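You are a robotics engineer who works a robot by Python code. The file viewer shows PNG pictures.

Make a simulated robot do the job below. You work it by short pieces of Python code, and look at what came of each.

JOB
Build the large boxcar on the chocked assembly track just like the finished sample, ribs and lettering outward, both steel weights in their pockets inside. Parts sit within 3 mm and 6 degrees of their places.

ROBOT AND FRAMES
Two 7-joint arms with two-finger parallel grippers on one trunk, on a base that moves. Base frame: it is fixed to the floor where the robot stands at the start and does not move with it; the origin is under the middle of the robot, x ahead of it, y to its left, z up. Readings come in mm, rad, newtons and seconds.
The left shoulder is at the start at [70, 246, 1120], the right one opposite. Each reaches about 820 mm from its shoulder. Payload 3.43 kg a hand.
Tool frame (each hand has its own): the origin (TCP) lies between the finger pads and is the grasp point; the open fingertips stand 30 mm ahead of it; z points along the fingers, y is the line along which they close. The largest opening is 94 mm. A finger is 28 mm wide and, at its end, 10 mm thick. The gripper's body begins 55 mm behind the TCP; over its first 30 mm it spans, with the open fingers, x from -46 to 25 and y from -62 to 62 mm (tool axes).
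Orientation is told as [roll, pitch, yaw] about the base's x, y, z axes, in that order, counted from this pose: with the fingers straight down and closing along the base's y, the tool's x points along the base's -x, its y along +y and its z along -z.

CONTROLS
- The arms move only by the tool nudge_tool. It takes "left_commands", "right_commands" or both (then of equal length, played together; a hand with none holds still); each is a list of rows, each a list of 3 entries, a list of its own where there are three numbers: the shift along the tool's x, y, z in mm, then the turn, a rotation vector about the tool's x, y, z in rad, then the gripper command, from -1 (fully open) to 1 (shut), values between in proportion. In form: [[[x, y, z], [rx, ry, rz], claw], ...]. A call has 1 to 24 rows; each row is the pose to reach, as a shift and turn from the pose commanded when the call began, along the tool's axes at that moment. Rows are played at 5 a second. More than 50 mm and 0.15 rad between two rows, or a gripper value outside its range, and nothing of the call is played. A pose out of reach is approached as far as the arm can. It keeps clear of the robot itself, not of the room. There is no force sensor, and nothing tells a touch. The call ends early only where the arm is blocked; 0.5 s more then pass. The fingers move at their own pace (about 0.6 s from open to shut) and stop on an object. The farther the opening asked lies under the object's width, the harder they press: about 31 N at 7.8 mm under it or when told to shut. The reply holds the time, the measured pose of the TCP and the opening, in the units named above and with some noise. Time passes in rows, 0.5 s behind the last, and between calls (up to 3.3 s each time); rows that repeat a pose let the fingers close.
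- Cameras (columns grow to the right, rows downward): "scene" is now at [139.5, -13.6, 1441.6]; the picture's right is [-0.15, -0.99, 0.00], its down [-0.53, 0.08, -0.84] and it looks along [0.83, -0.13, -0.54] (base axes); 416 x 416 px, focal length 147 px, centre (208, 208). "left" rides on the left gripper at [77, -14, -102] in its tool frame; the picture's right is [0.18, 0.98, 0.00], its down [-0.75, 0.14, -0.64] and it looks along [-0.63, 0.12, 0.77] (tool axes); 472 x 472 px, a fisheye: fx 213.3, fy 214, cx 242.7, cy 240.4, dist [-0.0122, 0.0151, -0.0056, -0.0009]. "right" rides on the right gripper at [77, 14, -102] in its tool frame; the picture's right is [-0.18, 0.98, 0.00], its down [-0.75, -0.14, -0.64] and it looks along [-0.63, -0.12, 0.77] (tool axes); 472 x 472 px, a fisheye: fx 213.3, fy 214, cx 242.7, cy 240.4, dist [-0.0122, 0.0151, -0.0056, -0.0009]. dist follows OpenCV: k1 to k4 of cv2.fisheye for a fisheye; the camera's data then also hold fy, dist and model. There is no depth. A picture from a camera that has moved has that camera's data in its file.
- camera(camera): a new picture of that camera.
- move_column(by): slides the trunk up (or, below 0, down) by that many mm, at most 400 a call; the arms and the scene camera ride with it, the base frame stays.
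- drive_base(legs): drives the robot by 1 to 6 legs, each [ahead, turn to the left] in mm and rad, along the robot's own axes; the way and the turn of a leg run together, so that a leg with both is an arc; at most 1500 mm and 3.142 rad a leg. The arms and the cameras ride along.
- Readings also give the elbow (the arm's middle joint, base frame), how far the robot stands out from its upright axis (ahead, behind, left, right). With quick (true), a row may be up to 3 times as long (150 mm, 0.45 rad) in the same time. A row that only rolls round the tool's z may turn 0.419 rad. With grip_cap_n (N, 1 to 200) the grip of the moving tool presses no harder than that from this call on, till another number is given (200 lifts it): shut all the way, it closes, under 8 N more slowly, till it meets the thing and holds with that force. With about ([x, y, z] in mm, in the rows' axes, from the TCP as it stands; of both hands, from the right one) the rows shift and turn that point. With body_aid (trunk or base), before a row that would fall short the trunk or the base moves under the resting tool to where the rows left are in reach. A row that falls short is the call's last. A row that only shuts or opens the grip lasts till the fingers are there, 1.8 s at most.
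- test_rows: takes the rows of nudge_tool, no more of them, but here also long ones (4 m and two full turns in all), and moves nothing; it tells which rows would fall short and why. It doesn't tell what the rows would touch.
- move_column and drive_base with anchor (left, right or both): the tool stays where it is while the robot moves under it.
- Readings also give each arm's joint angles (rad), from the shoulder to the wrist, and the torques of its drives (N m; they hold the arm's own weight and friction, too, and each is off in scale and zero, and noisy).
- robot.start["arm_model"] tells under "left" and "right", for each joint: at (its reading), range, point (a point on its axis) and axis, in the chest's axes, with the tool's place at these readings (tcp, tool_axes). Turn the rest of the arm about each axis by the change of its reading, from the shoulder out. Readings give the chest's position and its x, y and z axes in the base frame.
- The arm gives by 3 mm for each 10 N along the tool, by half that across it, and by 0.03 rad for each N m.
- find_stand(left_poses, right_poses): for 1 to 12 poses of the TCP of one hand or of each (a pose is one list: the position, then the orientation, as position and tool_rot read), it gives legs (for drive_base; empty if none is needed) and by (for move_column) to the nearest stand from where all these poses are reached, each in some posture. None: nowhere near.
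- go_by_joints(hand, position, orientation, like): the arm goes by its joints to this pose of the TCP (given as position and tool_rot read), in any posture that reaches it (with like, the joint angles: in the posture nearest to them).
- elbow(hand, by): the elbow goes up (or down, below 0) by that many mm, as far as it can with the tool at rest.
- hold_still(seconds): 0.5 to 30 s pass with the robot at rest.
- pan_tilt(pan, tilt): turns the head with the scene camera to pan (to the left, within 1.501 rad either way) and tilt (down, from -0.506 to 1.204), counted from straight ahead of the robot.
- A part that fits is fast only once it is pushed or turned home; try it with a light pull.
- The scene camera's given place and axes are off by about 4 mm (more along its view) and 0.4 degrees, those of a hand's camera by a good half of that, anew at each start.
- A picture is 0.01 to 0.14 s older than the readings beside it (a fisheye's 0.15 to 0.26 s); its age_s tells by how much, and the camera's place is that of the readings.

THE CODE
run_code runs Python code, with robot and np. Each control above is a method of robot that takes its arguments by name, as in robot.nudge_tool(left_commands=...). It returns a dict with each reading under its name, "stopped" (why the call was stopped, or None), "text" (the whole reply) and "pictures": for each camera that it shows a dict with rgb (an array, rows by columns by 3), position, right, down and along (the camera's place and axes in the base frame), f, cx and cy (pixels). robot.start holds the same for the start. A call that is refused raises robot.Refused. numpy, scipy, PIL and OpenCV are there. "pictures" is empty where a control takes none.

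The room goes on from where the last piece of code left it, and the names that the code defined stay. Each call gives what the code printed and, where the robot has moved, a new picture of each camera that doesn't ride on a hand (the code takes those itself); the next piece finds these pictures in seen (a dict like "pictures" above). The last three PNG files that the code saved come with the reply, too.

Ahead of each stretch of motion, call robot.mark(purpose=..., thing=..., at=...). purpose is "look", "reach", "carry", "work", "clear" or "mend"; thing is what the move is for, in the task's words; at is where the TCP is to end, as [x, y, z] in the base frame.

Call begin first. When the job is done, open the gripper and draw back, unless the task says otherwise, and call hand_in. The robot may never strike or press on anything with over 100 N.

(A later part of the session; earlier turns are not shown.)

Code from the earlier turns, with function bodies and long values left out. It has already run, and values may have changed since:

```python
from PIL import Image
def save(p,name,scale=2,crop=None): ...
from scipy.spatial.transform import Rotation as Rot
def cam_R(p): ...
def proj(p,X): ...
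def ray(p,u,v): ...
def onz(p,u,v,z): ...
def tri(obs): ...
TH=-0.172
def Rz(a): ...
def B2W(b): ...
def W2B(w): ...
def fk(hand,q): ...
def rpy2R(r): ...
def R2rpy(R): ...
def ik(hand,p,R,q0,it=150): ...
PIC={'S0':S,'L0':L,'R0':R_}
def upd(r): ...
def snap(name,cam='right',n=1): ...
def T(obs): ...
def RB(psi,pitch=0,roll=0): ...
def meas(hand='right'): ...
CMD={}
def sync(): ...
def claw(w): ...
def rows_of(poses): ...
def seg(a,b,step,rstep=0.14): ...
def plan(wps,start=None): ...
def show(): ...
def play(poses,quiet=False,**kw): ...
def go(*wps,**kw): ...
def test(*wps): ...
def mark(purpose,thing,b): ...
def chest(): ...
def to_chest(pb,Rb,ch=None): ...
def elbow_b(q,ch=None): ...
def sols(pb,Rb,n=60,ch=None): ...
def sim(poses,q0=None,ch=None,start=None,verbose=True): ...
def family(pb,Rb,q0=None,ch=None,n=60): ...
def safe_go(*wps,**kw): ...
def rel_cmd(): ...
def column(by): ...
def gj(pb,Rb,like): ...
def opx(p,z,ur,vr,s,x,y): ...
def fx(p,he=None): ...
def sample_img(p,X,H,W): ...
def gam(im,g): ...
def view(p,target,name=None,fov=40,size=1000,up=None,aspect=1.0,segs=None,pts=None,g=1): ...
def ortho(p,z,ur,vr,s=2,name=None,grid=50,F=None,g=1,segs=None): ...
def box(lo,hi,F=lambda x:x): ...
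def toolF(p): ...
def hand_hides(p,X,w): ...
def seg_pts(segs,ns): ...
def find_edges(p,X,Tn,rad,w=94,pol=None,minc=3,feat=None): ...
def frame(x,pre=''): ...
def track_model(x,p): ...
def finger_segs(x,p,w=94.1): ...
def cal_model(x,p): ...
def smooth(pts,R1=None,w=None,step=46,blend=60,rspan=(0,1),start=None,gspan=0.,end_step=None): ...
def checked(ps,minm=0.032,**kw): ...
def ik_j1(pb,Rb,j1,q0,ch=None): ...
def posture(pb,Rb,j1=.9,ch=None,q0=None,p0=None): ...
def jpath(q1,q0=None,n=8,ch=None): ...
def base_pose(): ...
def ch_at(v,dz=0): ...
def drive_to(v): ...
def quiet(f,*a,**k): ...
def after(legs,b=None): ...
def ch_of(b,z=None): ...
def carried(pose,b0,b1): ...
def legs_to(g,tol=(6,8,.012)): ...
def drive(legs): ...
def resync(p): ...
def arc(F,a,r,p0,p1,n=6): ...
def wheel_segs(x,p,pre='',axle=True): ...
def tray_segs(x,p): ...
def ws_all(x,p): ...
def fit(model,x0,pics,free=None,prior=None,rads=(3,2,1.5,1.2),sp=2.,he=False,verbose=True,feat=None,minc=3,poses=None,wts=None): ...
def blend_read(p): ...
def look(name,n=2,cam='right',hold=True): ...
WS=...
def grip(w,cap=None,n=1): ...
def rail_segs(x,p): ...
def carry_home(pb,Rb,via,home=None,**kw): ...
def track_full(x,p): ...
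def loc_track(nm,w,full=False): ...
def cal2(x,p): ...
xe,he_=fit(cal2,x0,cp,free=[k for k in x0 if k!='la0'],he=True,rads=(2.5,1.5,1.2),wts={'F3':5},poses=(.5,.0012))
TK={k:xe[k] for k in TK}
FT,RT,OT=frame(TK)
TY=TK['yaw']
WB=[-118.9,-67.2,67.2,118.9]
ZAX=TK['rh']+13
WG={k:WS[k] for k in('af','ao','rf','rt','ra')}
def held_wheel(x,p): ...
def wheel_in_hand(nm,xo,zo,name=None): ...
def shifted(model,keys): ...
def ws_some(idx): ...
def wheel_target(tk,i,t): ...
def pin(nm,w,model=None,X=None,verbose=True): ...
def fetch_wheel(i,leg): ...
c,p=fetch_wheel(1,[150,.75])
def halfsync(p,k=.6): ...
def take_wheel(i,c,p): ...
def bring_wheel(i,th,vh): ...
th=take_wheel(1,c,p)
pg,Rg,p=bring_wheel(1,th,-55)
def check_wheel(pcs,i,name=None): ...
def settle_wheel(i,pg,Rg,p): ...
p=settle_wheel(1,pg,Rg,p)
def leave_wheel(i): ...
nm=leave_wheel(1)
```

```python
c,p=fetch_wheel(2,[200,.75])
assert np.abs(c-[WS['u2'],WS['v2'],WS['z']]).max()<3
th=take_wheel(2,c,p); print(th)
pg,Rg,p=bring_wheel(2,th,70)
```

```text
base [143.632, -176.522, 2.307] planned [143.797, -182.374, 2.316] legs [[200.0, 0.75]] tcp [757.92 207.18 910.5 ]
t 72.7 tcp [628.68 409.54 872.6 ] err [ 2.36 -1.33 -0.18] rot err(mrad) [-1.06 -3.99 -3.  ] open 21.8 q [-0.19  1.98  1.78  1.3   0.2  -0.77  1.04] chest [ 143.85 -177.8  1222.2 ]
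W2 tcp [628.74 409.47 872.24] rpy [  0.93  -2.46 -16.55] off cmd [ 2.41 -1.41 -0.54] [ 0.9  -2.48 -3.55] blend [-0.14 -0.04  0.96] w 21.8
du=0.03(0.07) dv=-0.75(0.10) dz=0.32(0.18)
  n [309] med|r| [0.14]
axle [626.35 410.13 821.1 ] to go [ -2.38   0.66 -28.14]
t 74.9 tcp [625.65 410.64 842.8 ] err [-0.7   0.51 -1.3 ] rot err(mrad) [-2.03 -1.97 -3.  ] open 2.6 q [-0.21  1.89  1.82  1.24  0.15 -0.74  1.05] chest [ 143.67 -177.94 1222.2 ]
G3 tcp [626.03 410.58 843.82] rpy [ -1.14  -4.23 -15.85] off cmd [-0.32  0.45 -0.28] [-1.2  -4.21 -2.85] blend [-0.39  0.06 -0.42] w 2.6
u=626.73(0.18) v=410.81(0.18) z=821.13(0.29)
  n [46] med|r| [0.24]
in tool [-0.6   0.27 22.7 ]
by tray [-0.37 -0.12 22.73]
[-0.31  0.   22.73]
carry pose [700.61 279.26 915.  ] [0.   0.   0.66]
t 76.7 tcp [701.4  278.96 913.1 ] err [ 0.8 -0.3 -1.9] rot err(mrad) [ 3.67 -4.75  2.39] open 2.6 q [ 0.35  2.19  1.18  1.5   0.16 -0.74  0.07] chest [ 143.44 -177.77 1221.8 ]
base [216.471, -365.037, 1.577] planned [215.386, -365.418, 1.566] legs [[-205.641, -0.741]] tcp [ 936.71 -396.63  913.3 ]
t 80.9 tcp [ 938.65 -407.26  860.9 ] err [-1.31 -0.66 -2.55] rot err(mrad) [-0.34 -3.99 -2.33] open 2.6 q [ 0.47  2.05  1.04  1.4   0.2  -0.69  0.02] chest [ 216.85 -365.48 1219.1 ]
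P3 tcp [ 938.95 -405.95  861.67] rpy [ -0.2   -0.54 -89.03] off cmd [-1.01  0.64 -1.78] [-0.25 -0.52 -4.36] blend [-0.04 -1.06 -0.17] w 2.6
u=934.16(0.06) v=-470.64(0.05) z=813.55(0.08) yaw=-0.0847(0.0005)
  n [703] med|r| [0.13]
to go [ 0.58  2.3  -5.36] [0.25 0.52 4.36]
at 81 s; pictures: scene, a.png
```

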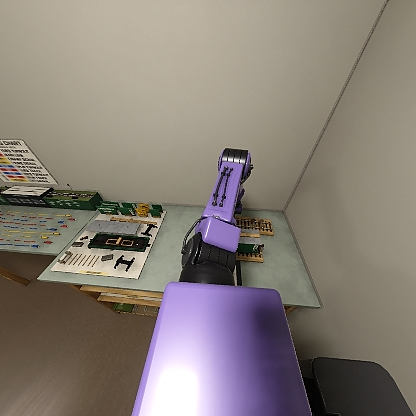

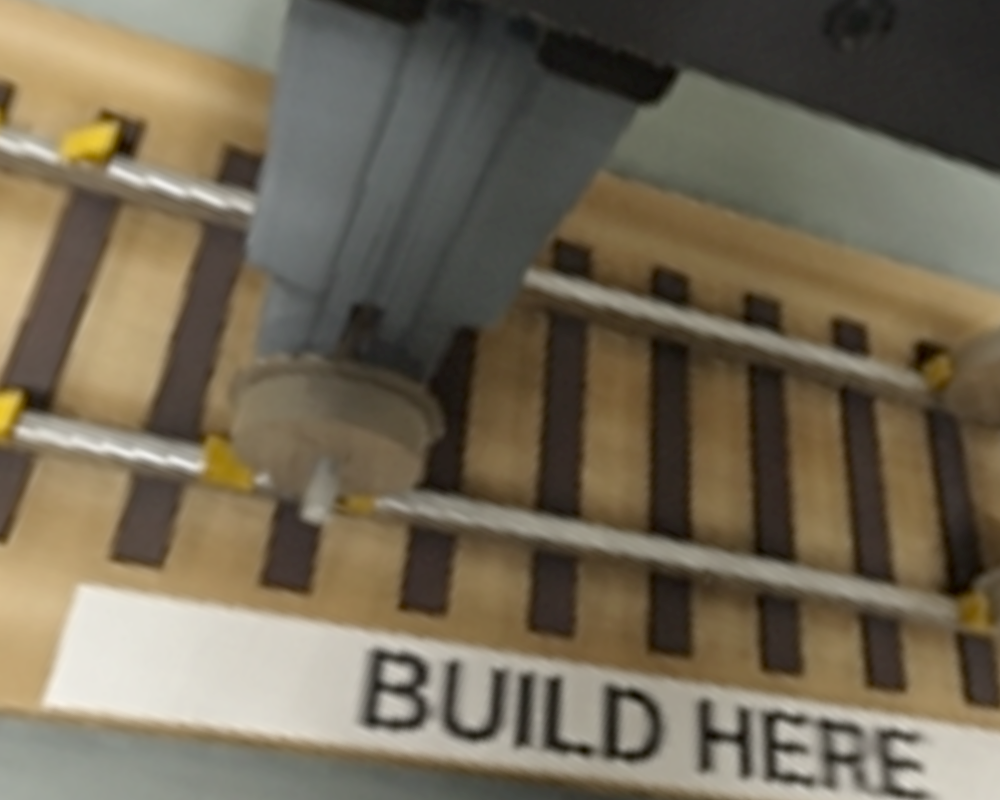

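```python
def unpin(nm):
    p=PIC[nm]; q=fx(p); p['position']=p['position']+B2W(p['read'][0]+[0,0,.6]-p['blend']-q['pt'])
PP=[('P1a',3),('P1',3),('P1b',3),('P1c',3),('P1d',22),('P2',3),('P2c',3),('P2d',22),('P3',3)]
for nm,_ in PP: unpin(nm)
fr=[k for k in TK if k!='la0']
xa=fit(track_full,TK,PP,free=fr,rads=(3,1.5),sp=4,poses=(.6,.0015))
xb=fit(track_full,TK,PP+[('R4',94),('R5',94)],free=fr,rads=(3,1.5),sp=4,poses=(.6,.0015))
```

```text
u=936.08(0.38) v=-472.11(0.28) z=811.82(0.62) yaw=-0.0846(0.0006) pitch=22.08(0.08) tw=8.06(0.10) tl=80.13(0.32) th=1.64(0.17) la1=-44.07(0.17) lb0=-95.32(0.36) lb1=95.37(0.42) bw=124.59(0.53) bl=380.60(1.33) g=48.41(0.32) rw=2.82(0.91) rh=8.34(0.83)
  n [356, 289, 269, 260, 372, 335, 328, 369, 351] med|r| [0.13, 0.09, 0.1, 0.08, 0.13, 0.11, 0.11, 0.12, 0.11]
[[ 0.18  0.02  0.38 -0.22 -0.49  0.08]
 [ 0.02  0.56  0.08  0.5   0.27  0.13]
 [-0.56  0.39  0.24  0.28  0.55  0.28]
 [ 0.27 -0.17 -0.46 -1.22  0.44  0.13]
 [-0.43 -0.6   0.11 -0.73  0.45 -0.22]
 [ 0.23  0.46 -0.31  0.17  0.24  0.17]
 [-0.04 -0.61 -0.58  0.36  0.31 -0.03]
 [-0.11 -0.12 -0.32 -0.17  0.17 -0.13]
 [ 0.43  0.08  0.87 -0.03 -1.03  0.03]]
u=934.98(0.26) v=-472.77(0.22) z=813.69(0.44) yaw=-0.0846(0.0005) pitch=21.81(0.05) tw=7.93(0.08) tl=79.10(0.21) th=1.67(0.13) la1=-43.50(0.11) lb0=-94.19(0.26) lb1=94.27(0.33) bw=122.91(0.33) bl=376.02(0.86) g=48.15(0.14) rw=3.92(0.18) rh=7.25(0.23)
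  n [355, 290, 267, 260, 373, 334, 330, 369, 351, 382, 338] med|r| [0.13, 0.1, 0.09, 0.09, 0.13, 0.11, 0.11, 0.12, 0.13, 0.13, 0.13]
[[ 0.34  0.22 -0.21 -0.27 -0.29  0.16]
 [ 0.06  1.03 -0.04  0.73  0.38  0.34]
 [-0.56  0.89  0.29  0.57  0.66  0.5 ]
 [ 0.28  0.32 -0.34 -0.93  0.51  0.41]
 [-0.38 -0.47 -0.33 -0.79  0.64 -0.13]
 [ 0.23  0.39 -0.25  0.2   0.43  0.1 ]
 [-0.07 -0.65 -0.45  0.32  0.39 -0.03]
 [-0.1  -0.62 -0.77 -0.54  0.43 -0.41]
 [ 0.3  -1.39  0.89 -0.85 -0.84 -0.48]
 [ 0.21  1.26  0.67  2.4   0.15 -0.16]
 [-0.31 -0.99  0.54 -0.32  0.54 -0.3 ]]
at 81 s; pictures: none, as the robot has not moved
```

```python
x0=dict(xe); x0.update(xa); x0['pitch']=22.0
cp=PP+[('R4',94),('R5',94),('T2',94),('T3',24),('G1',3),('W1',22),('W2',22),('R2',94),('R1',94),('F3',None)]
def cal2(x,p):
    n=p['name']
    if n=='F3': return finger_segs(x,p)
    if n in('R4','R5') or n[0]=='P': return track_full(x,p)
    return tray_segs(x,p)
x0.update(g=48.5,rw=4,rh=7.3)
xf,hf=fit(cal2,x0,cp[:-1],free=[k for k in x0 if k not in('la0','fw')],he=True,rads=(3,1.5),sp=4,poses=(.6,.0015))
xg,hg=fit(cal2,x0,cp,free=[k for k in x0 if k not in('la0','pitch')],he=True,rads=(3,1.5),sp=3,wts={'F3':5},poses=(.6,.0015))
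```

```text
u=934.83(0.31) v=-472.89(0.29) z=815.90(2.05) yaw=-0.0830(0.0015) pitch=21.87(0.06) tw=7.94(0.08) tl=79.28(0.25) th=1.69(0.13) la1=-43.60(0.14) lb0=-94.48(0.30) lb1=94.58(0.36) bw=123.26(0.38) bl=377.22(1.04) tu=562.30(0.51) tv=494.92(0.67) tz=809.50(2.04) tyaw=-0.0114(0.0015) tW=447.98(0.81) lu=13.78(0.10) lv0=-298.04(0.76) lv1=-148.95(0.48) g=48.16(0.18) rw=3.64(0.32) rh=7.60(0.35)
  n [356, 290, 270, 259, 368, 334, 327, 367, 351, 380, 293, 150, 142, 122, 144, 133, 86, 119] med|r| [0.13, 0.1, 0.1, 0.09, 0.13, 0.1, 0.11, 0.11, 0.13, 0.12, 0.17, 0.07, 0.08, 0.07, 0.06, 0.1, 0.15, 0.13]
  HE [-2.41 -0.89 -0.68  3.61 -1.08 -2.83] tool shift [ 1.55 -2.16  0.05] sd [0.35 1.31 1.54 1.2  1.   1.15]
[[ 0.48  0.17 -0.08 -0.2  -0.62  0.09]
 [ 0.22  0.92 -0.05  0.74  0.18  0.26]
 [-0.42  0.79  0.24  0.61  0.47  0.36]
 [ 0.43  0.23 -0.41 -0.88  0.32  0.28]
 [-0.2  -0.46 -0.26 -0.72  0.44 -0.13]
 [ 0.32  0.42 -0.31  0.34  0.22  0.  ]
 [ 0.02 -0.64 -0.54  0.53  0.23 -0.07]
 [-0.   -0.47 -0.71 -0.35  0.25 -0.29]
 [ 0.22 -1.01  0.84 -0.42 -0.92 -0.36]
 [-0.3   1.15  0.71  2.11  0.98 -0.14]
 [-0.77 -1.1   0.59 -0.15  0.96 -0.37]
 [-0.11 -0.01 -0.02 -0.28  0.    0.22]
 [ 0.48  0.12 -0.14  0.35 -0.52  0.62]
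 [-0.25 -0.37 -0.23 -0.09  0.34 -0.21]
 [ 0.08  0.22  0.36 -0.21 -0.27 -0.05]
 [ 0.06  0.   -0.13  0.41 -0.04  0.29]
 [ 0.2  -0.33 -0.04 -0.71 -0.4  -0.97]
 [-0.45  0.37  0.2   1.28  0.98  0.68]]
u=935.26(0.25) v=-472.45(0.21) z=812.28(0.34) yaw=-0.0825(0.0013) tw=8.00(0.07) tl=79.72(0.13) th=1.70(0.12) la1=-43.83(0.06) lb0=-95.00(0.13) lb1=95.12(0.21) bw=123.97(0.17) bl=379.40(0.20) fw=13.49(0.22) tu=562.28(0.42) tv=495.13(0.58) tz=806.89(0.52) tyaw=-0.0110(0.0013) tW=448.02(0.77) lu=13.78(0.08) lv0=-298.07(0.73) lv1=-148.98(0.46) g=48.43(0.11) rw=3.68(0.28) rh=7.67(0.31)
  n [475, 389, 358, 349, 499, 450, 438, 500, 472, 510, 405, 200, 184, 159, 191, 173, 118, 155, 18] med|r| [0.12, 0.09, 0.1, 0.09, 0.12, 0.11, 0.11, 0.11, 0.11, 0.12, 0.17, 0.06, 0.07, 0.05, 0.06, 0.1, 0.14, 0.14, 0.24]
  HE [-2.23 -2.5   1.33  3.73 -0.74 -3.21] tool shift [ 1.45 -1.99  2.63] sd [0.16 0.25 0.26 1.05 0.93 1.04]
[[ 0.34  0.04  0.07 -0.34 -0.59  0.07]
 [ 0.13  0.65 -0.12  0.53  0.33  0.06]
 [-0.47  0.48  0.08  0.43  0.63  0.29]
 [ 0.36 -0.06 -0.59 -1.32  0.56  0.12]
 [-0.31 -0.65 -0.19 -0.65  0.44 -0.14]
 [ 0.2   0.42 -0.46  0.19  0.4  -0.04]
 [-0.07 -0.74 -0.71  0.7   0.47  0.03]
 [-0.12 -0.32 -0.64 -0.18  0.26 -0.18]
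 [ 0.12 -0.39  0.7  -0.06 -0.8  -0.12]
 [ 0.3   2.15  1.08  3.04  0.44 -0.3 ]
 [-0.47 -1.58  0.77 -0.23  0.67 -0.58]
 [-0.11  0.   -0.03 -0.27 -0.03  0.14]
 [ 0.45  0.12 -0.15  0.36 -0.54  0.6 ]
 [-0.3  -0.37 -0.25 -0.1   0.37 -0.24]
 [ 0.01  0.22  0.36 -0.22 -0.23 -0.12]
 [-0.01  0.01 -0.15  0.46  0.01  0.26]
 [ 0.35 -0.34  0.01 -0.67 -0.79 -1.16]
 [-0.39  0.36  0.2   1.26  0.8   0.47]
 [ 0.    0.    0.    0.   -0.   -0.  ]]
at 81 s; pictures: none, as the robot has not moved
```

```python
HE=hg.copy(); TK={k:xg[k] for k in TK}; TK['yaw']=-.084; FT,RT,OT=frame(TK); TY=TK['yaw']; WB=[-120.7,-68.2,68.2,120.7]; ZAX=TK['rh']+13
WS.update({k:xg[k] for k in['tu','tv','tz','tyaw','tW','lu','lv0','lv1']})
WS=fit(ws_all,WS,[('T2',94),('T3',24)],free=['z']+['%s%d'%(a,i) for a in'uv' for i in range(4)]+['af','ao','rf','rt'],prior={'z':.7},sp=1.5,rads=(1.5,1.2))
for nm,w in PP: pin(nm,w,verbose=False)
check_wheel([('P1d',22),('P2',3),('P2c',3),('P2d',22),('P3',3)],0); check_wheel([('P2d',22),('P3',3)],1)
p=fx('P3'); t=wheel_in_hand('P3',th[0],th[2]); pg,Rg=wheel_target(TK,2,th); print('to go',pg-p['pt'])
```

```text
z=819.13(0.37) u0=625.40(0.17) u1=626.02(0.17) u2=626.64(0.17) u3=627.17(0.17) v0=310.27(0.22) v1=360.83(0.22) v2=411.36(0.26) v3=461.64(0.37) af=19.92(0.14) ao=28.22(0.11) rf=14.70(0.26) rt=13.03(0.15)
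  n [624, 633] med|r| [0.11, 0.32]
u=925.00(0.10) v=-593.29(0.12) z=832.86(0.19) yaw=-0.0888(0.0029) ry=0.0104(0.0035)
  n [87, 118, 120, 142, 128] med|r| [0.24, 0.16, 0.15, 0.23, 0.15]
wheel 0 off [-0.09 -0.57 -0.1 ] yaw off -0.005
u=928.95(0.13) v=-541.02(0.18) z=833.10(0.23) yaw=-0.0853(0.0050) ry=0.0085(0.0061)
  n [104, 137] med|r| [0.2, 0.16]
wheel 1 off [-0.53 -0.65  0.14] yaw off -0.001
u=939.76(0.19) v=-407.32(0.21) z=839.76(0.29)
  n [48] med|r| [0.35]
in tool [-0.57 -0.9  22.71]
to go [ 1.41  1.89 -6.78]
at 81 s; pictures: none, as the robot has not moved
```

```python
pg=pg+[0,-.3,0]
p=settle_wheel(2,pg,Rg,p)
```

```text
t 82.3 tcp [ 941.29 -403.75  857.4 ] err [0.62 1.02 1.72] rot err(mrad) [-0.34 -3.99 -3.  ] open 2.6 q [ 0.48  2.03  1.03  1.38  0.2  -0.69  0.03] chest [ 216.97 -365.56 1219.1 ]
P3c tcp [ 941.42 -403.94  857.31] rpy [  0.47  -4.2  -87.07] off cmd [0.74 0.83 1.63] [ 0.11 -4.22 -3.07] blend [-0.44  0.24  0.49] w 2.6
u=936.40(0.06) v=-472.74(0.05) z=812.92(0.07) yaw=-0.0805(0.0005)
  n [726] med|r| [0.13]
to go [ 0.16 -1.09 -0.98] [-0.1   4.22  6.55]
at 83 s; pictures: scene, a.png
```

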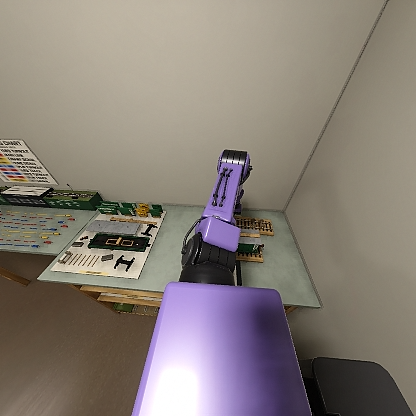

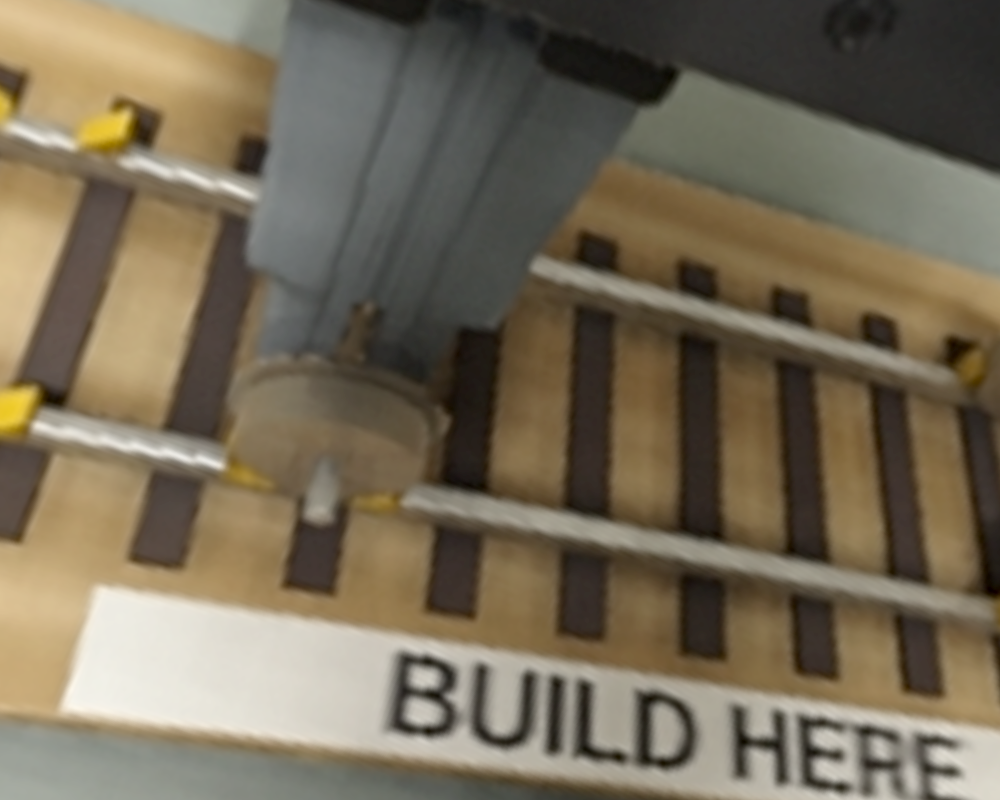

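```python
nm=leave_wheel(2)
c,p=fetch_wheel(3,[260,.72])
assert np.abs(c-[WS['u3'],WS['v3'],WS['z']]).max()<3
WS['z']=820.2
th=take_wheel(3,c,p); print(th)
pg,Rg,p=bring_wheel(3,th,122)
check_wheel([('P3d',22),('P4',3)],2)
```

```text
t 84.8 tcp [ 942.39 -357.48  911.5 ] err [1.71 2.29 0.82] rot err(mrad) [-2.33 -3.81 -3.  ] open 22.8 q [ 0.28  2.17  1.3   1.5   0.11 -0.74  0.2 ] chest [ 216.54 -365.43 1219.1 ]
P3d tcp [ 941.93 -357.52  912.44] rpy [ -0.06  -2.36 -87.03] off cmd [1.26 2.25 1.76] [-0.26 -2.35 -3.03] blend [ 0.72  0.29 -0.34] w 22.8
u=935.97(0.07) v=-471.55(0.07) z=812.83(0.12) yaw=-0.0799(0.0007)
  n [755] med|r| [0.1]
base [126.648, -126.084, 2.299] planned [125.602, -127.838, 2.297] legs [[260.0, 0.72]] tcp [663.21 358.6  910.2 ]
t 90.3 tcp [625.29 462.95 868.9 ] err [-1.88  1.31 -2.23] rot err(mrad) [-0.98  1.02 -8.  ] open 22.8 q [-0.08  1.93  1.72  1.23  0.13 -0.82  1.08] chest [ 127.16 -126.1  1220.9 ]
W3 tcp [625.26 463.18 869.48] rpy [ -0.99   2.1  -18.92] off cmd [-1.9   1.54 -1.65] [-0.96  2.12 -5.92] blend [-0.17 -0.26 -0.08] w 22.8
du=-0.14(0.09) dv=1.92(0.11) dz=0.85(0.31)
  n [208] med|r| [0.17]
axle [627.03 463.56 819.97] to go [  1.77   0.38 -26.5 ]
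t 92.4 tcp [627.85 464.   841.6 ] err [ 0.82  0.45 -1.37] rot err(mrad) [ 4.9  -6.08 -7.98] open 2.7 q [-0.09  1.85  1.73  1.17  0.09 -0.79  1.08] chest [ 127.21 -126.39 1220.9 ]
G4 tcp [627.72 463.87 842.37] rpy [  4.88  -2.75 -19.86] off cmd [ 0.69  0.31 -0.6 ] [ 4.84 -2.83 -6.85] blend [ 0.13  0.13 -0.17] w 2.7
u=628.52(0.19) v=463.62(0.20) z=820.56(0.29)
  n [35] med|r| [0.25]
in tool [-0.75 -0.35 21.81]
by tray [ 0.06 -1.06 21.83]
[-0.17  0.   21.83]
carry pose [656.4  368.63 915.  ] [0.   0.   0.65]
t 94.2 tcp [656.17 367.02 914.  ] err [-0.24 -1.61 -1.  ] rot err(mrad) [ 1.21 -1.6  -3.57] open 2.7 q [ 0.27  2.17  1.34  1.52  0.06 -0.74  0.24] chest [ 126.13 -127.8  1220.9 ]
base [214.917, -361.348, 1.58] planned [215.879, -365.081, 1.566] legs [[-259.452, -0.733]] tcp [ 938.73 -338.73  912.  ]
t 98.3 tcp [ 944.77 -354.84  858.1 ] err [-0.45 -2.67 -2.69] rot err(mrad) [-2.16 -1.82 -2.  ] open 2.7 q [ 0.38  2.02  1.2   1.4   0.1  -0.68  0.17] chest [ 215.23 -362.   1220.8 ]
P4 tcp [ 944.07 -354.23  858.04] rpy [ -0.45  -1.09 -84.83] off cmd [-1.15 -2.07 -2.74] [-0.54 -1.04 -0.83] blend [ 0.7  -0.6   0.56] w 2.7
u=935.27(0.06) v=-472.11(0.07) z=811.93(0.09) yaw=-0.0822(0.0006)
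  n [678] med|r| [0.11]
to go [ 0.94  2.42 -3.61] [0.55 1.04 2.62]
u=940.86(0.24) v=-403.84(0.24) z=832.96(0.50) yaw=-0.0896(0.0041) ry=0.0186(0.0054)
  n [105, 122] med|r| [0.15, 0.17]
wheel 2 off [-0.18  0.64  0.  ] yaw off -0.006
at 99 s; pictures: scene, a.png
```

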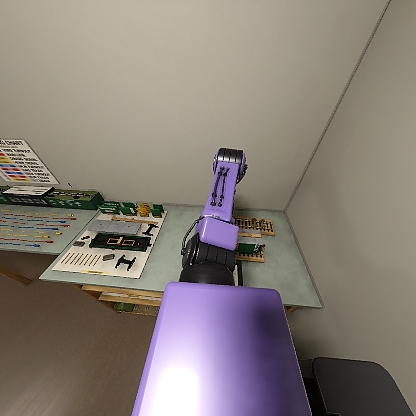

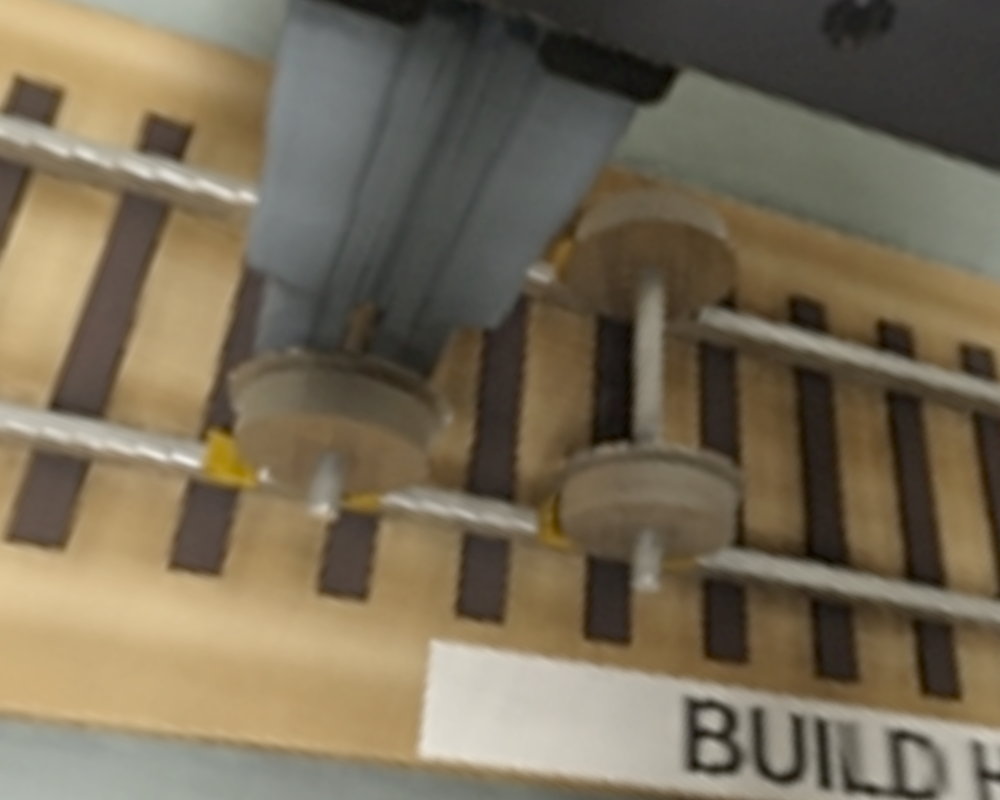

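```python
WB=[-121.3,-68.8,68.8,121.3]
pg,Rg=wheel_target(TK,3,th)
p=settle_wheel(3,pg,Rg,p)
def drive(legs):
    b0=base_pose(); pc,Rc=rel_cmd()
    r=upd(robot.drive_base(legs=[[float(a),float(b)] for a,b in legs]))
    if r['stopped']: print(r['text'])
    c,A=chest(); CMD['p']=.3*W2B(c+A@pc)+.7*(meas()[0]+[0,0,.6]); CMD['R']=Rz(-TH)@A@Rc
    print('base',np.round(base_pose(),3).tolist(),'planned',np.round(after(legs,b0),3).tolist(),'legs',np.round(legs,3).tolist(),'tcp',meas()[0])
    if r['stopped']: raise RuntimeError('drive stopped')
```

```text
t 99.8 tcp [ 945.71 -350.92  854.7 ] err [ 0.45  0.65 -0.09] rot err(mrad) [-2.16 -1.82 -2.  ] open 2.7 q [ 0.38  2.01  1.21  1.39  0.1  -0.68  0.18] chest [ 215.47 -362.17 1220.8 ]
P4c tcp [ 945.41 -350.32  855.03] rpy [  0.5    0.46 -84.62] off cmd [0.14 1.25 0.24] [ 0.53  0.42 -0.62] blend [ 0.27 -0.4   0.07] w 2.7
u=935.19(0.06) v=-471.60(0.07) z=811.86(0.08) yaw=-0.0824(0.0006)
  n [668] med|r| [0.09]
to go [-0.4  -0.37 -0.67] [-0.53 -0.42  2.2 ]
at 100 s; pictures: scene, a.png
```

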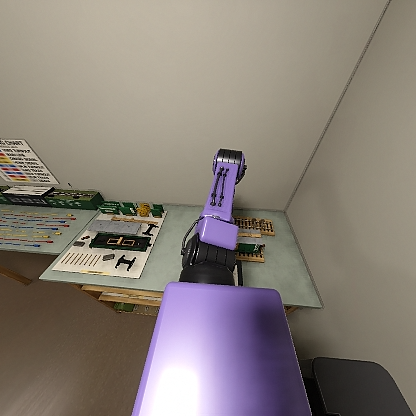

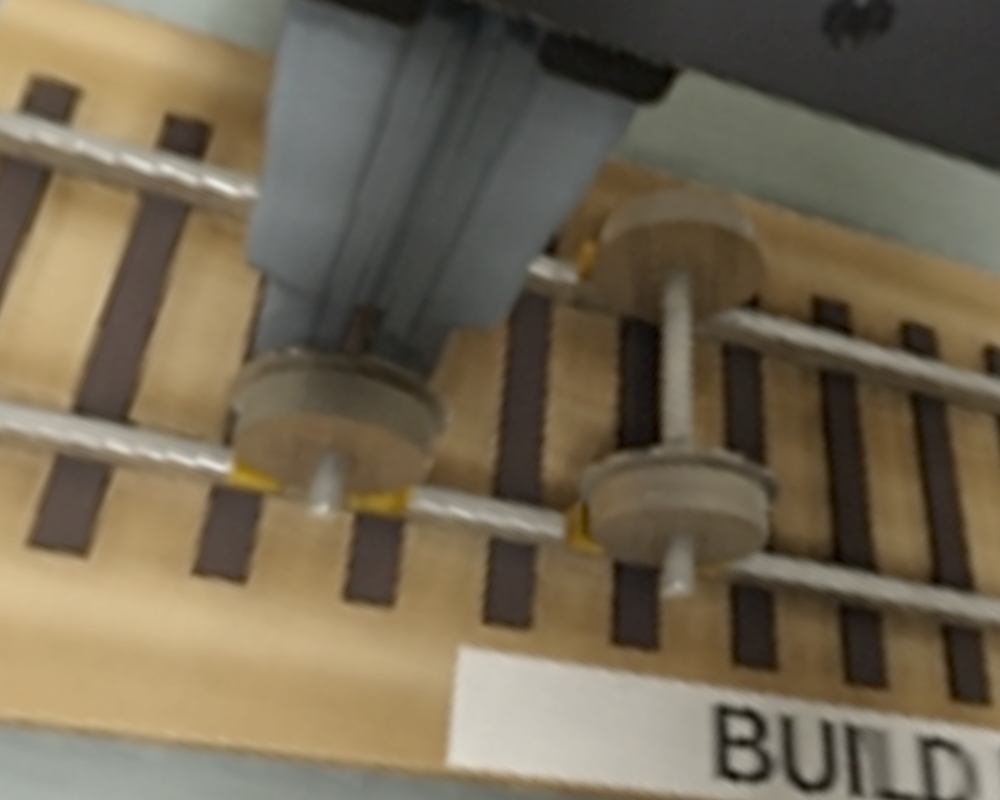

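```python
for nm,i,zz in(('P2c',1,23.09),('P3c',2,22.73),('P4c',3,21.83)):
    t=wheel_in_hand(nm,-.5,zz,'a.png'); p=fx(nm); print(nm,RT.T@(toolF(p)(t)-FT([0,WB[i],ZAX])))
```

```text
u=927.51(0.20) v=-542.30(0.23) z=834.26(0.29)
  n [41] med|r| [0.46]
in tool [-0.41 -1.41 23.07]
P2c [-1.87 -1.45  1.3 ]
u=941.31(0.18) v=-403.69(0.22) z=834.00(0.29)
  n [46] med|r| [0.25]
in tool [-0.7   0.05 22.67]
P3c [0.26 0.23 1.04]
u=946.31(0.18) v=-351.68(0.22) z=833.68(0.29)
  n [46] med|r| [0.29]
in tool [-0.69 -0.44 21.77]
P4c [ 0.87 -0.02  0.73]
at 100 s; pictures: a.png
```

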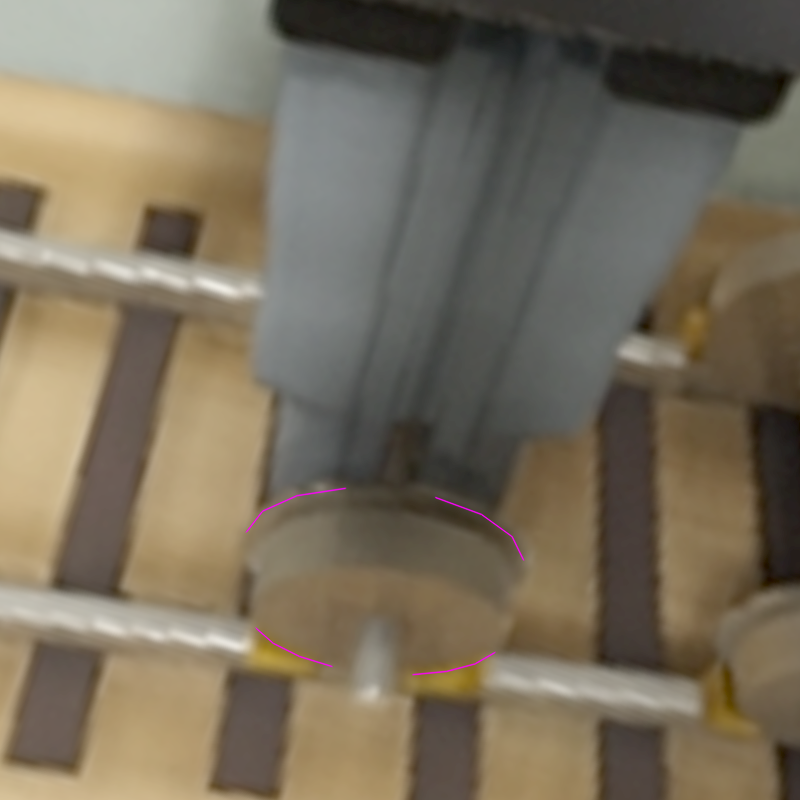

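```python
nm=leave_wheel(3)
check_wheel([('P3d',22),('P4',3),('P4c',3),('P4d',22)],2); check_wheel([('P4d',22)],3)
def montage(ims,name,cols=2):
    ims=[np.asarray(i['rgb'] if isinstance(i,dict) else i) for i in ims]
    while len(ims)%cols: ims.append(np.zeros_like(ims[0]))
    Image.fromarray(np.vstack([np.hstack(ims[i:i+cols]) for i in range(0,len(ims),cols)])).save(name)
montage([view(fx(n),[848,92,820],None,f,600,g=.45,up=u) for n,f,u in(('T1',34,[1,0,0]),('R3',26,None),('L1',18,[1,0,0]),('R2',15,None))],'a.png')
montage([view(fx(n),[632,137,820],None,f,600,g=.45,up=u) for n,f,u in(('T2',26,None),('G1',28,None),('L1',18,[1,0,0]),('R1',17,None))],'b.png')
```

```text
t 102.2 tcp [ 944.04 -307.36  910.7 ] err [-1.23 -0.79  0.91] rot err(mrad) [-2.33 -3.82 -0.  ] open 21.6 q [ 0.22  2.15  1.44  1.5   0.01 -0.75  0.36] chest [ 215.   -361.84 1220.7 ]
P4d tcp [ 944.64 -306.66  911.74] rpy [ -1.28  -0.8  -83.07] off cmd [-0.63 -0.09  1.95] [-1.34 -0.69  0.93] blend [-0.31 -0.65 -0.34] w 21.6
u=935.21(0.08) v=-472.41(0.10) z=813.13(0.14) yaw=-0.0806(0.0008)
  n [715] med|r| [0.11]
u=940.76(0.16) v=-403.71(0.19) z=833.29(0.34) yaw=-0.0923(0.0029) ry=0.0151(0.0036)
  n [107, 124, 124, 137] med|r| [0.14, 0.19, 0.21, 0.15]
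wheel 2 off [-0.29  0.17  0.33] yaw off -0.008
u=945.71(0.70) v=-352.77(0.65) z=830.69(1.86) yaw=-0.1061(0.0070) ry=0.0318(0.0105)
  n [118] med|r| [0.18]
wheel 3 off [ 0.37 -1.16 -2.27] yaw off -0.022
at 103 s; pictures: scene, a.png, b.png
```

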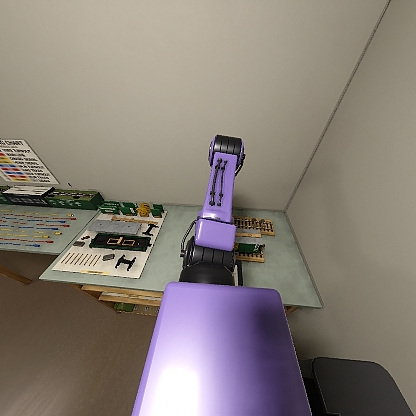

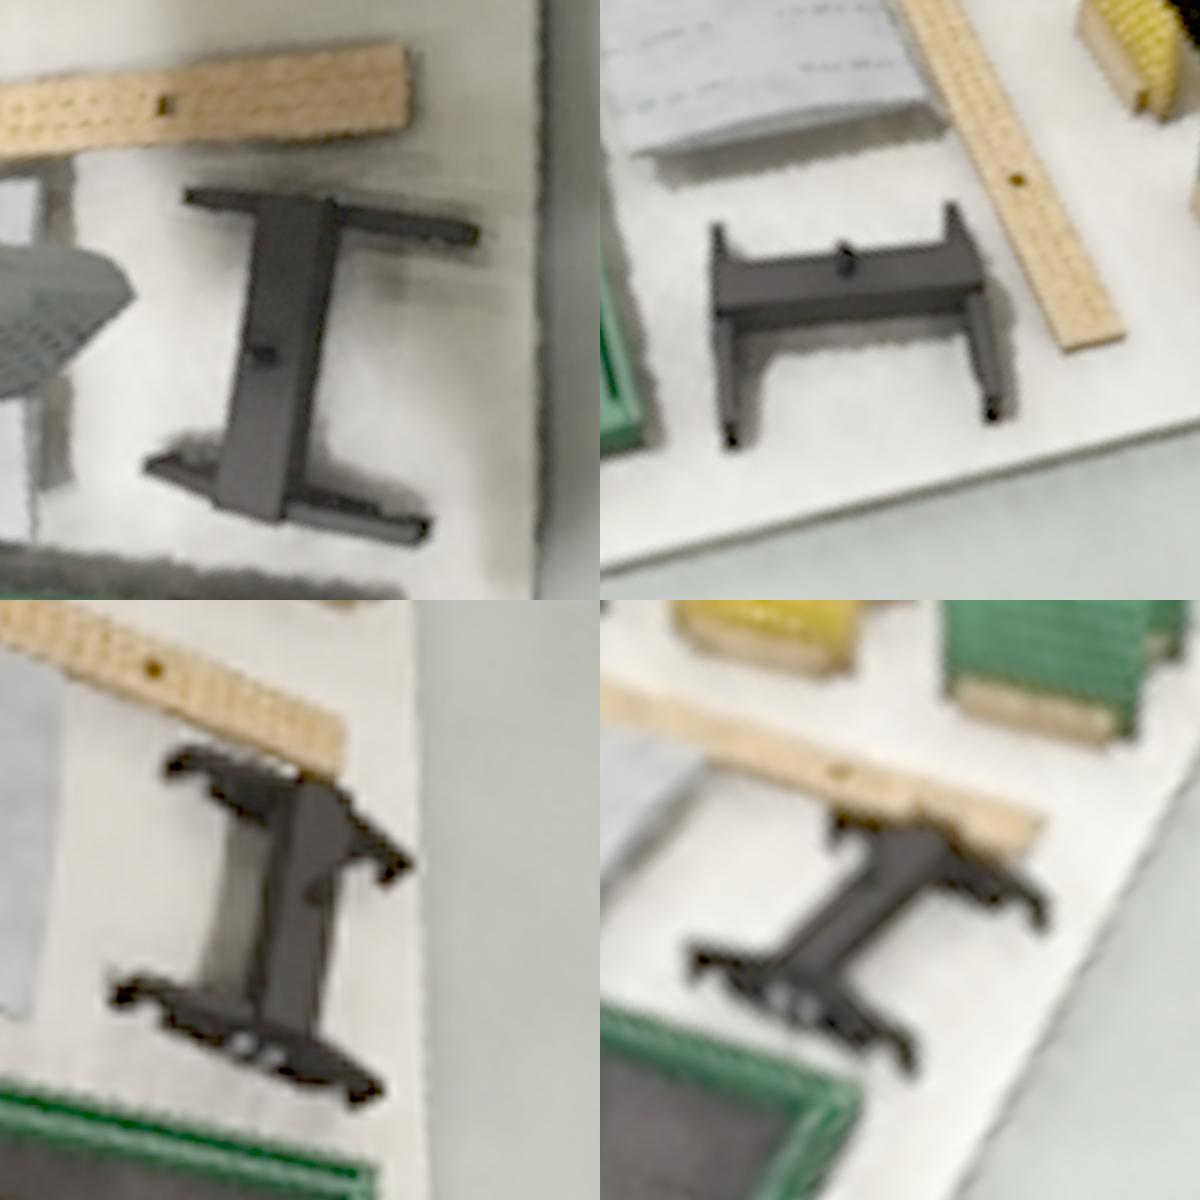

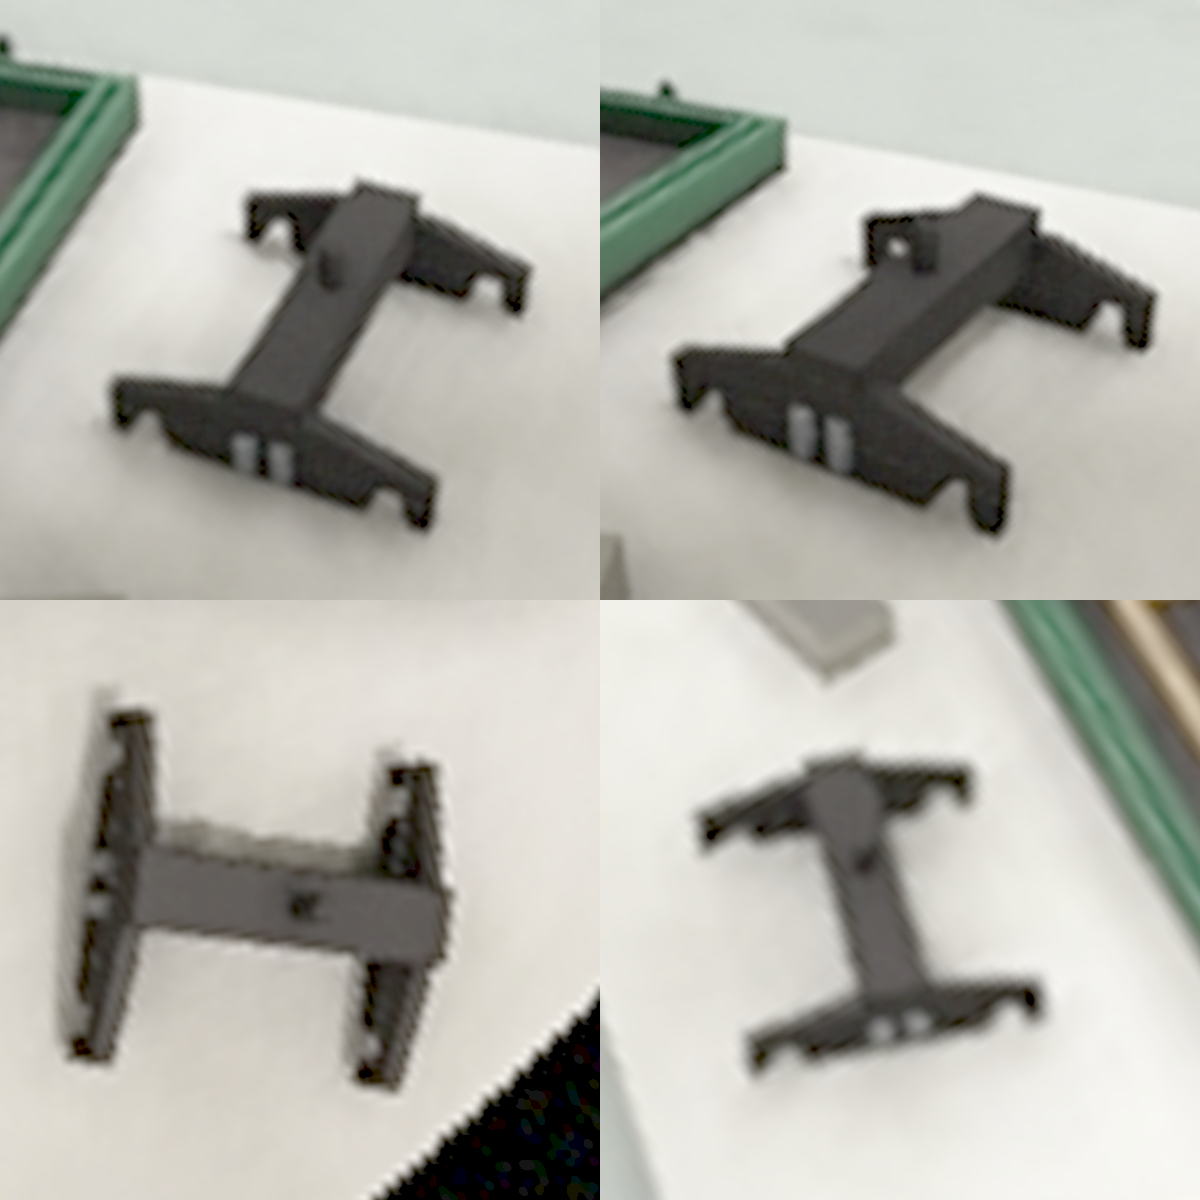

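```python
from scipy.spatial import ConvexHull
def bx(a0,a1,b0,b1,z0,z1): return np.array([[a,b,z] for a in(a0,a1) for b in(b0,b1) for z in(z0,z1)],float)
def prism_a(a0,a1,poly): return np.array([[a,b,z] for a in(a0,a1) for b,z in poly],float)
def prism_b(b0,b1,poly): return np.array([[a,b,z] for b in(b0,b1) for a,z in poly],float)
def hull(V):
    E=ConvexHull(V).equations; E=E[np.unique(np.round(E,3)+0.,axis=0,return_index=True)[1]]
    on=np.abs(V@E[:,:3].T+E[:,3])<1e-3
    ed=[(i,j,np.where(on[i]&on[j])[0]) for i in range(len(V)) for j in range(i) if (on[i]&on[j]).sum()>=2]
    return E,ed
def hits(E,C,X):
    d=X-C; den=d@E[:,:3].T; num=-(E[:,:3]@C+E[:,3])
    with np.errstate(divide='ignore',invalid='ignore'): t=num/den
    tn=np.where(den<0,t,-np.inf).max(1); tf=np.where(den>0,t,np.inf).min(1)
    return np.where((tn<tf-1e-6)&(tf>0),tn,np.inf),tf
def solid_model(solids,crease=(),step=3.,others=None,gap=1.0,keep=None):
    "solids(x)->[(world vertices, colour)], colour None: only hides"
    def m(x,p):
        x0=p.get('x0',x); key=id(x0)
        if p.get('_key')!=key or '_vis' not in x0.get('_c',{}).get(p.get('name'),{}):
            pass
        cache=m.cache.get((id(x0),p.get('name')))
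        if cache is None or cache[0] is not x0:
            S_=solids(x0)+(others or []); Hs=[hull(V) for V,_ in S_]; C=p['position']; vis=[]; ns=len(S_)-len(others or [])
            for k,((V,col),(E,ed)) in enumerate(zip(S_[:ns],Hs)):
                if col is None: continue
                fr_=E[:,:3]@C+E[:,3]>0; cen=V.mean(0)
                for i,j,fs in ed:
                    nf=fr_[fs].sum()
                    if nf==0 or (nf==len(fs) and col not in crease): continue
                    Ln=np.linalg.norm(V[j]-V[i]); mg=min(1.,Ln/4)/Ln; n=max(1,int(Ln/step)); tt=np.linspace(mg,1-mg,n+1); X=V[i]+((tt[:-1]+tt[1:])/2)[:,None]*(V[j]-V[i])
                    o=np.cross(V[j]-V[i],X[0]-C); o/=np.linalg.norm(o); o*=np.sign(o@(X[0]-cen)); ok=np.ones(n,bool)
                    for k2,((V2,c2),(E2,_)) in enumerate(zip(S_,Hs)):
                        if k2==k: continue
                        tn,tf=hits(E2,C,X); ok&=~(tn<1-.002)
                        if nf<len(fs):
                            tn,tf=hits(E2,C,X+o*gap); ok&=~(tn<1-.02)
                            if c2==col: ok&=~np.isfinite(tn) if col not in crease else ~(tn<1.01)
                        elif c2==col:
                            for sg_ in(-1,1): tn,tf=hits(E2,C,X+sg_*o*gap); ok&=~(tn<1.003)
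                    if keep is not None: ok&=keep(X,x0)
                    vis+=[(k,i,j,tt[a],tt[a+1]) for a in np.where(ok)[0]]
            cache=(x0,vis); m.cache[(id(x0),p.get('name'))]=cache
        S_=solids(x)
        return [(S_[k][0][i]+t0*(S_[k][0][j]-S_[k][0][i]),S_[k][0][i]+t1*(S_[k][0][j]-S_[k][0][i])) for k,i,j,t0,t1 in cache[1]]
    m.cache={}; return m
def overlay(model,x,nm,target=None,fov=30,size=600,g=.5,up=None,aspect=1.):
    p=fx(nm); p['name']=nm; p['x0']=dict(x); target=[x['u'],x['v'],x['z']] if target is None else target
    return view(p,target,None,fov,size,up=up,g=g,segs=[s[:2] for s in model(x,p)],aspect=aspect)
def vp(V,x,y):
    d=V['along']+(x-V['cx'])/V['f']*V['right']+(y-V['cy'])/V['f']*V['down']; q=proj(V['src'],V['position']+100*d)[0]; return (V['src'],q[0],q[1])
def tr(*obs):
    X,r=tri(list(obs)); print(X,np.round(np.array(r),1).tolist()); return X
V=[view(fx(n),[632,137,820],None,f,600,g=.45,up=u) for n,f,u in(('T2',26,None),('G1',28,None),('L1',18,[1,0,0]),('R1',17,None))]
tr(vp(V[0],358,181),vp(V[1],375,194),vp(V[3],328,385))
tr(vp(V[0],416,197),vp(V[1],440,212),vp(V[3],262,400))
tr(vp(V[0],233,388),vp(V[1],188,347),vp(V[3],262,155))
tr(vp(V[0],300,415),vp(V[1],262,371),vp(V[3],205,168))
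tr(vp(V[0],428,530),vp(V[1],400,535))
tr(vp(V[0],112,425),vp(V[1],78,412))
tr(vp(V[0],108,383),vp(V[1],70,355))
```

```text
[627.24 106.56 830.5 ] [[0.1, 0.3], [-0.3, -0.7], [0.1, 0.2]]
[612.76 108.21 830.08] [[-0.2, -0.3], [0.0, -0.2], [-0.0, 0.3]]
[636.05 173.7  829.45] [[0.4, 0.7], [-0.5, -0.6], [0.1, -0.1]]
[621.95 175.31 828.75] [[-0.4, 0.9], [0.5, -0.6], [0.1, -0.2]]
[594.8  179.17 806.44] [[0.0, 0.0], [-0.1, -0.0]]
[664.45 169.21 804.61] [[0.4, 0.1], [-0.5, -0.0]]
[663.2  170.98 819.44] [[0.6, 0.1], [-0.7, -0.0]]
at 103 s; pictures: none, as the robot has not moved
```

```python
def truck_solids(x,pre=''):
    F,R,o=frame(x,pre); W,t,Lh,he,hs,hb,bw,hbb=[x[k] for k in('W','t','Lh','he','hs','hb','bw','hbb')]; s0,s1,sh=x['s0'],x['s1'],x['sh']
    top=lambda b:hs+(he-hs)*(b-bw)/(Lh-bw)
    out=[(bx(-W,W,-bw,bw,hbb,hb),'k'),(bx(-2,2,-2,2,hb-1,hb+x['kp']),None)]
    for s in(-1,1):
        a0,a1=sorted((s*W,s*(W-t)))
        out.append((prism_a(a0,a1,[(-s0+2.5,0),(s0-2.5,0),(s0,3),(s0,top(s0)),(bw,hs),(-bw,hs),(-s0,top(s0)),(-s0,3)]),'k'))
        for k in(-1,1):
            out.append((prism_a(a0,a1,[(k*(s0-.5),sh),(k*(s1+.5),sh),(k*(s1+.5),top(s1+.5)),(k*(s0-.5),top(s0-.5))]),'k'))
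            out.append((prism_a(a0,a1,[(k*(s1+2.5),0),(k*Lh,0),(k*Lh,he),(k*s1,top(s1)),(k*s1,3)]),'k'))
    return [(F(V),c) for V,c in out]
TG=dict(W=34.,t=4.,Lh=35.,he=13.,hs=20.,hb=23.,bw=7.5,hbb=12.,s0=23.,s1=29.5,sh=9.,kp=6.)
TR1=dict(TG,u=624.5,v=141.,z=806.8,yaw=np.pi/2-.125); TR2=dict(TG,u=843.,v=98.,z=806.8,yaw=-.1)
tm=solid_model(truck_solids)
montage([overlay(tm,TR1,'T2',fov=26),overlay(tm,TR1,'G1',fov=28),overlay(tm,TR2,'T1',fov=34,up=[1,0,0]),overlay(tm,TR2,'R3',fov=26)],'a.png')
```

```text
at 103 s; pictures: a.png
```

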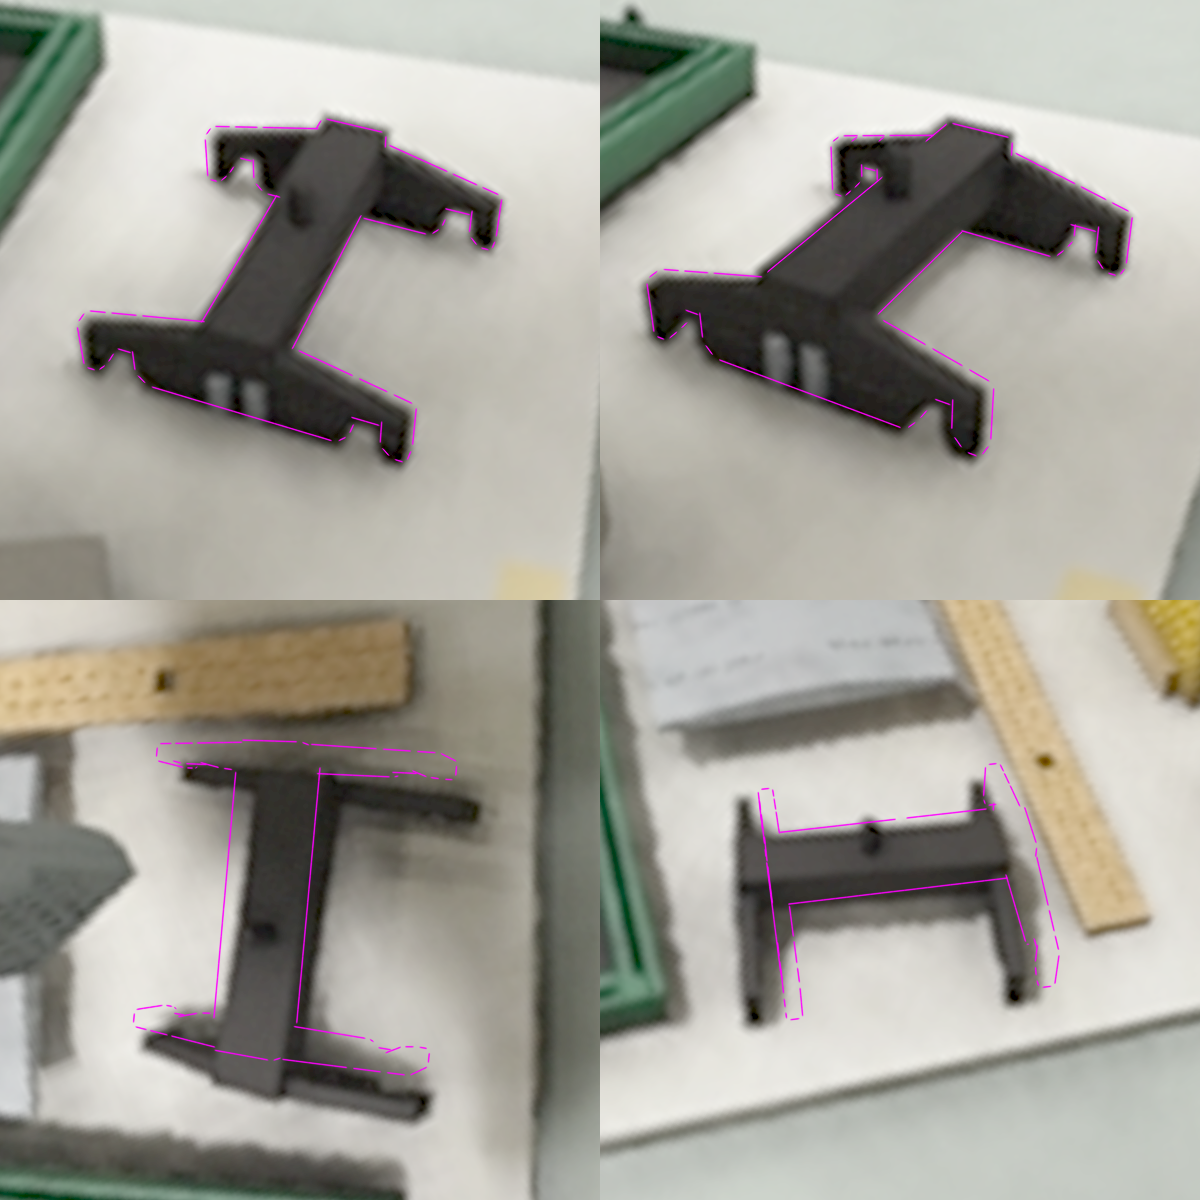

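```python
TR1=fit(tm,TR1,[('T2',94),('T3',24),('G1',3),('R1',94),('W1',22)],free=['u','v','yaw','W','t','Lh','he','hs','hb','bw','hbb','s0','s1','sh'],rads=(2.5,1.5,1.2),poses=(.6,.0015),sp=1.5)
TG={k:TR1[k] for k in TG}
TR2=fit(tm,dict(TG,u=836.,v=95.,z=806.8,yaw=-.14),[('T1',94),('R3',94),('R2',94)],free=['u','v','yaw'],rads=(3,1.5,1.2),poses=(.7,.002),sp=1.5)
def choose_leg(tg,rad=490,az=.08,b0=None):
    b0=b0 or base_pose(); best=None
    for d in np.arange(0,760,10.):
        for t in np.arange(-.1,.8,.025):
            b=after([[d,t]],b0)
            if b[0]>max(222,b0[0]+1): continue
            s=Rz(b[2])@[69.9,-246.2,0]+[b[0],b[1],0]; D=np.array(tg[:2])-s[:2]; r=np.hypot(*D); a=np.arctan2(D[1],D[0])-(b[2]-np.pi/2)
            c=((r-rad)/25)**2+((a-az)/.1)**2+d/300+abs(t)
            if best is None or c<best[0]: best=(c,[float(d),round(float(t),3)],r,a)
    print('leg',best[1],'radius %.0f az %.2f'%best[2:]); return best[1]
choose_leg([836,95]); choose_leg([624,141])
montage([overlay(tm,TR1,'T2',fov=26),overlay(tm,TR2,'T1',fov=34,up=[1,0,0])],'a.png')
```

```text
u=624.09(0.36) v=141.88(0.48) yaw=1.4390(0.0023) W=34.73(0.20) t=4.62(0.35) Lh=34.46(0.15) he=12.73(0.33) hs=20.72(0.41) hb=24.61(0.32) bw=7.79(0.19) hbb=12.59(0.48) s0=22.87(0.21) s1=28.71(0.18) sh=9.10(0.35)
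  n [142, 137, 132, 148, 138] med|r| [0.09, 0.08, 0.09, 0.14, 0.1]
[[-0.   -0.07  0.03 -0.15 -0.08 -0.01]
 [ 0.52  0.13 -0.04  0.27 -0.56  0.56]
 [-0.3  -0.42 -0.14  0.    0.27 -0.5 ]
 [-0.36  0.26  0.23  1.02  0.61  0.93]
 [ 0.15  0.1   0.21 -0.33 -0.27  0.1 ]]
u=835.53(0.60) v=94.83(0.62) yaw=-0.1656(0.0033)
  n [157, 145, 140] med|r| [0.13, 0.15, 0.18]
[[ 0.03  0.36 -0.12  0.52 -0.12  0.41]
 [ 0.27 -0.18 -0.08 -0.46 -0.48 -1.05]
 [-0.31 -0.18 -0.35 -1.07  2.27 -0.12]]
leg [60.0, 0.4] radius 495 az 0.09
leg [0.0, 0.75] radius 397 az 0.03
at 103 s; pictures: a.png
```

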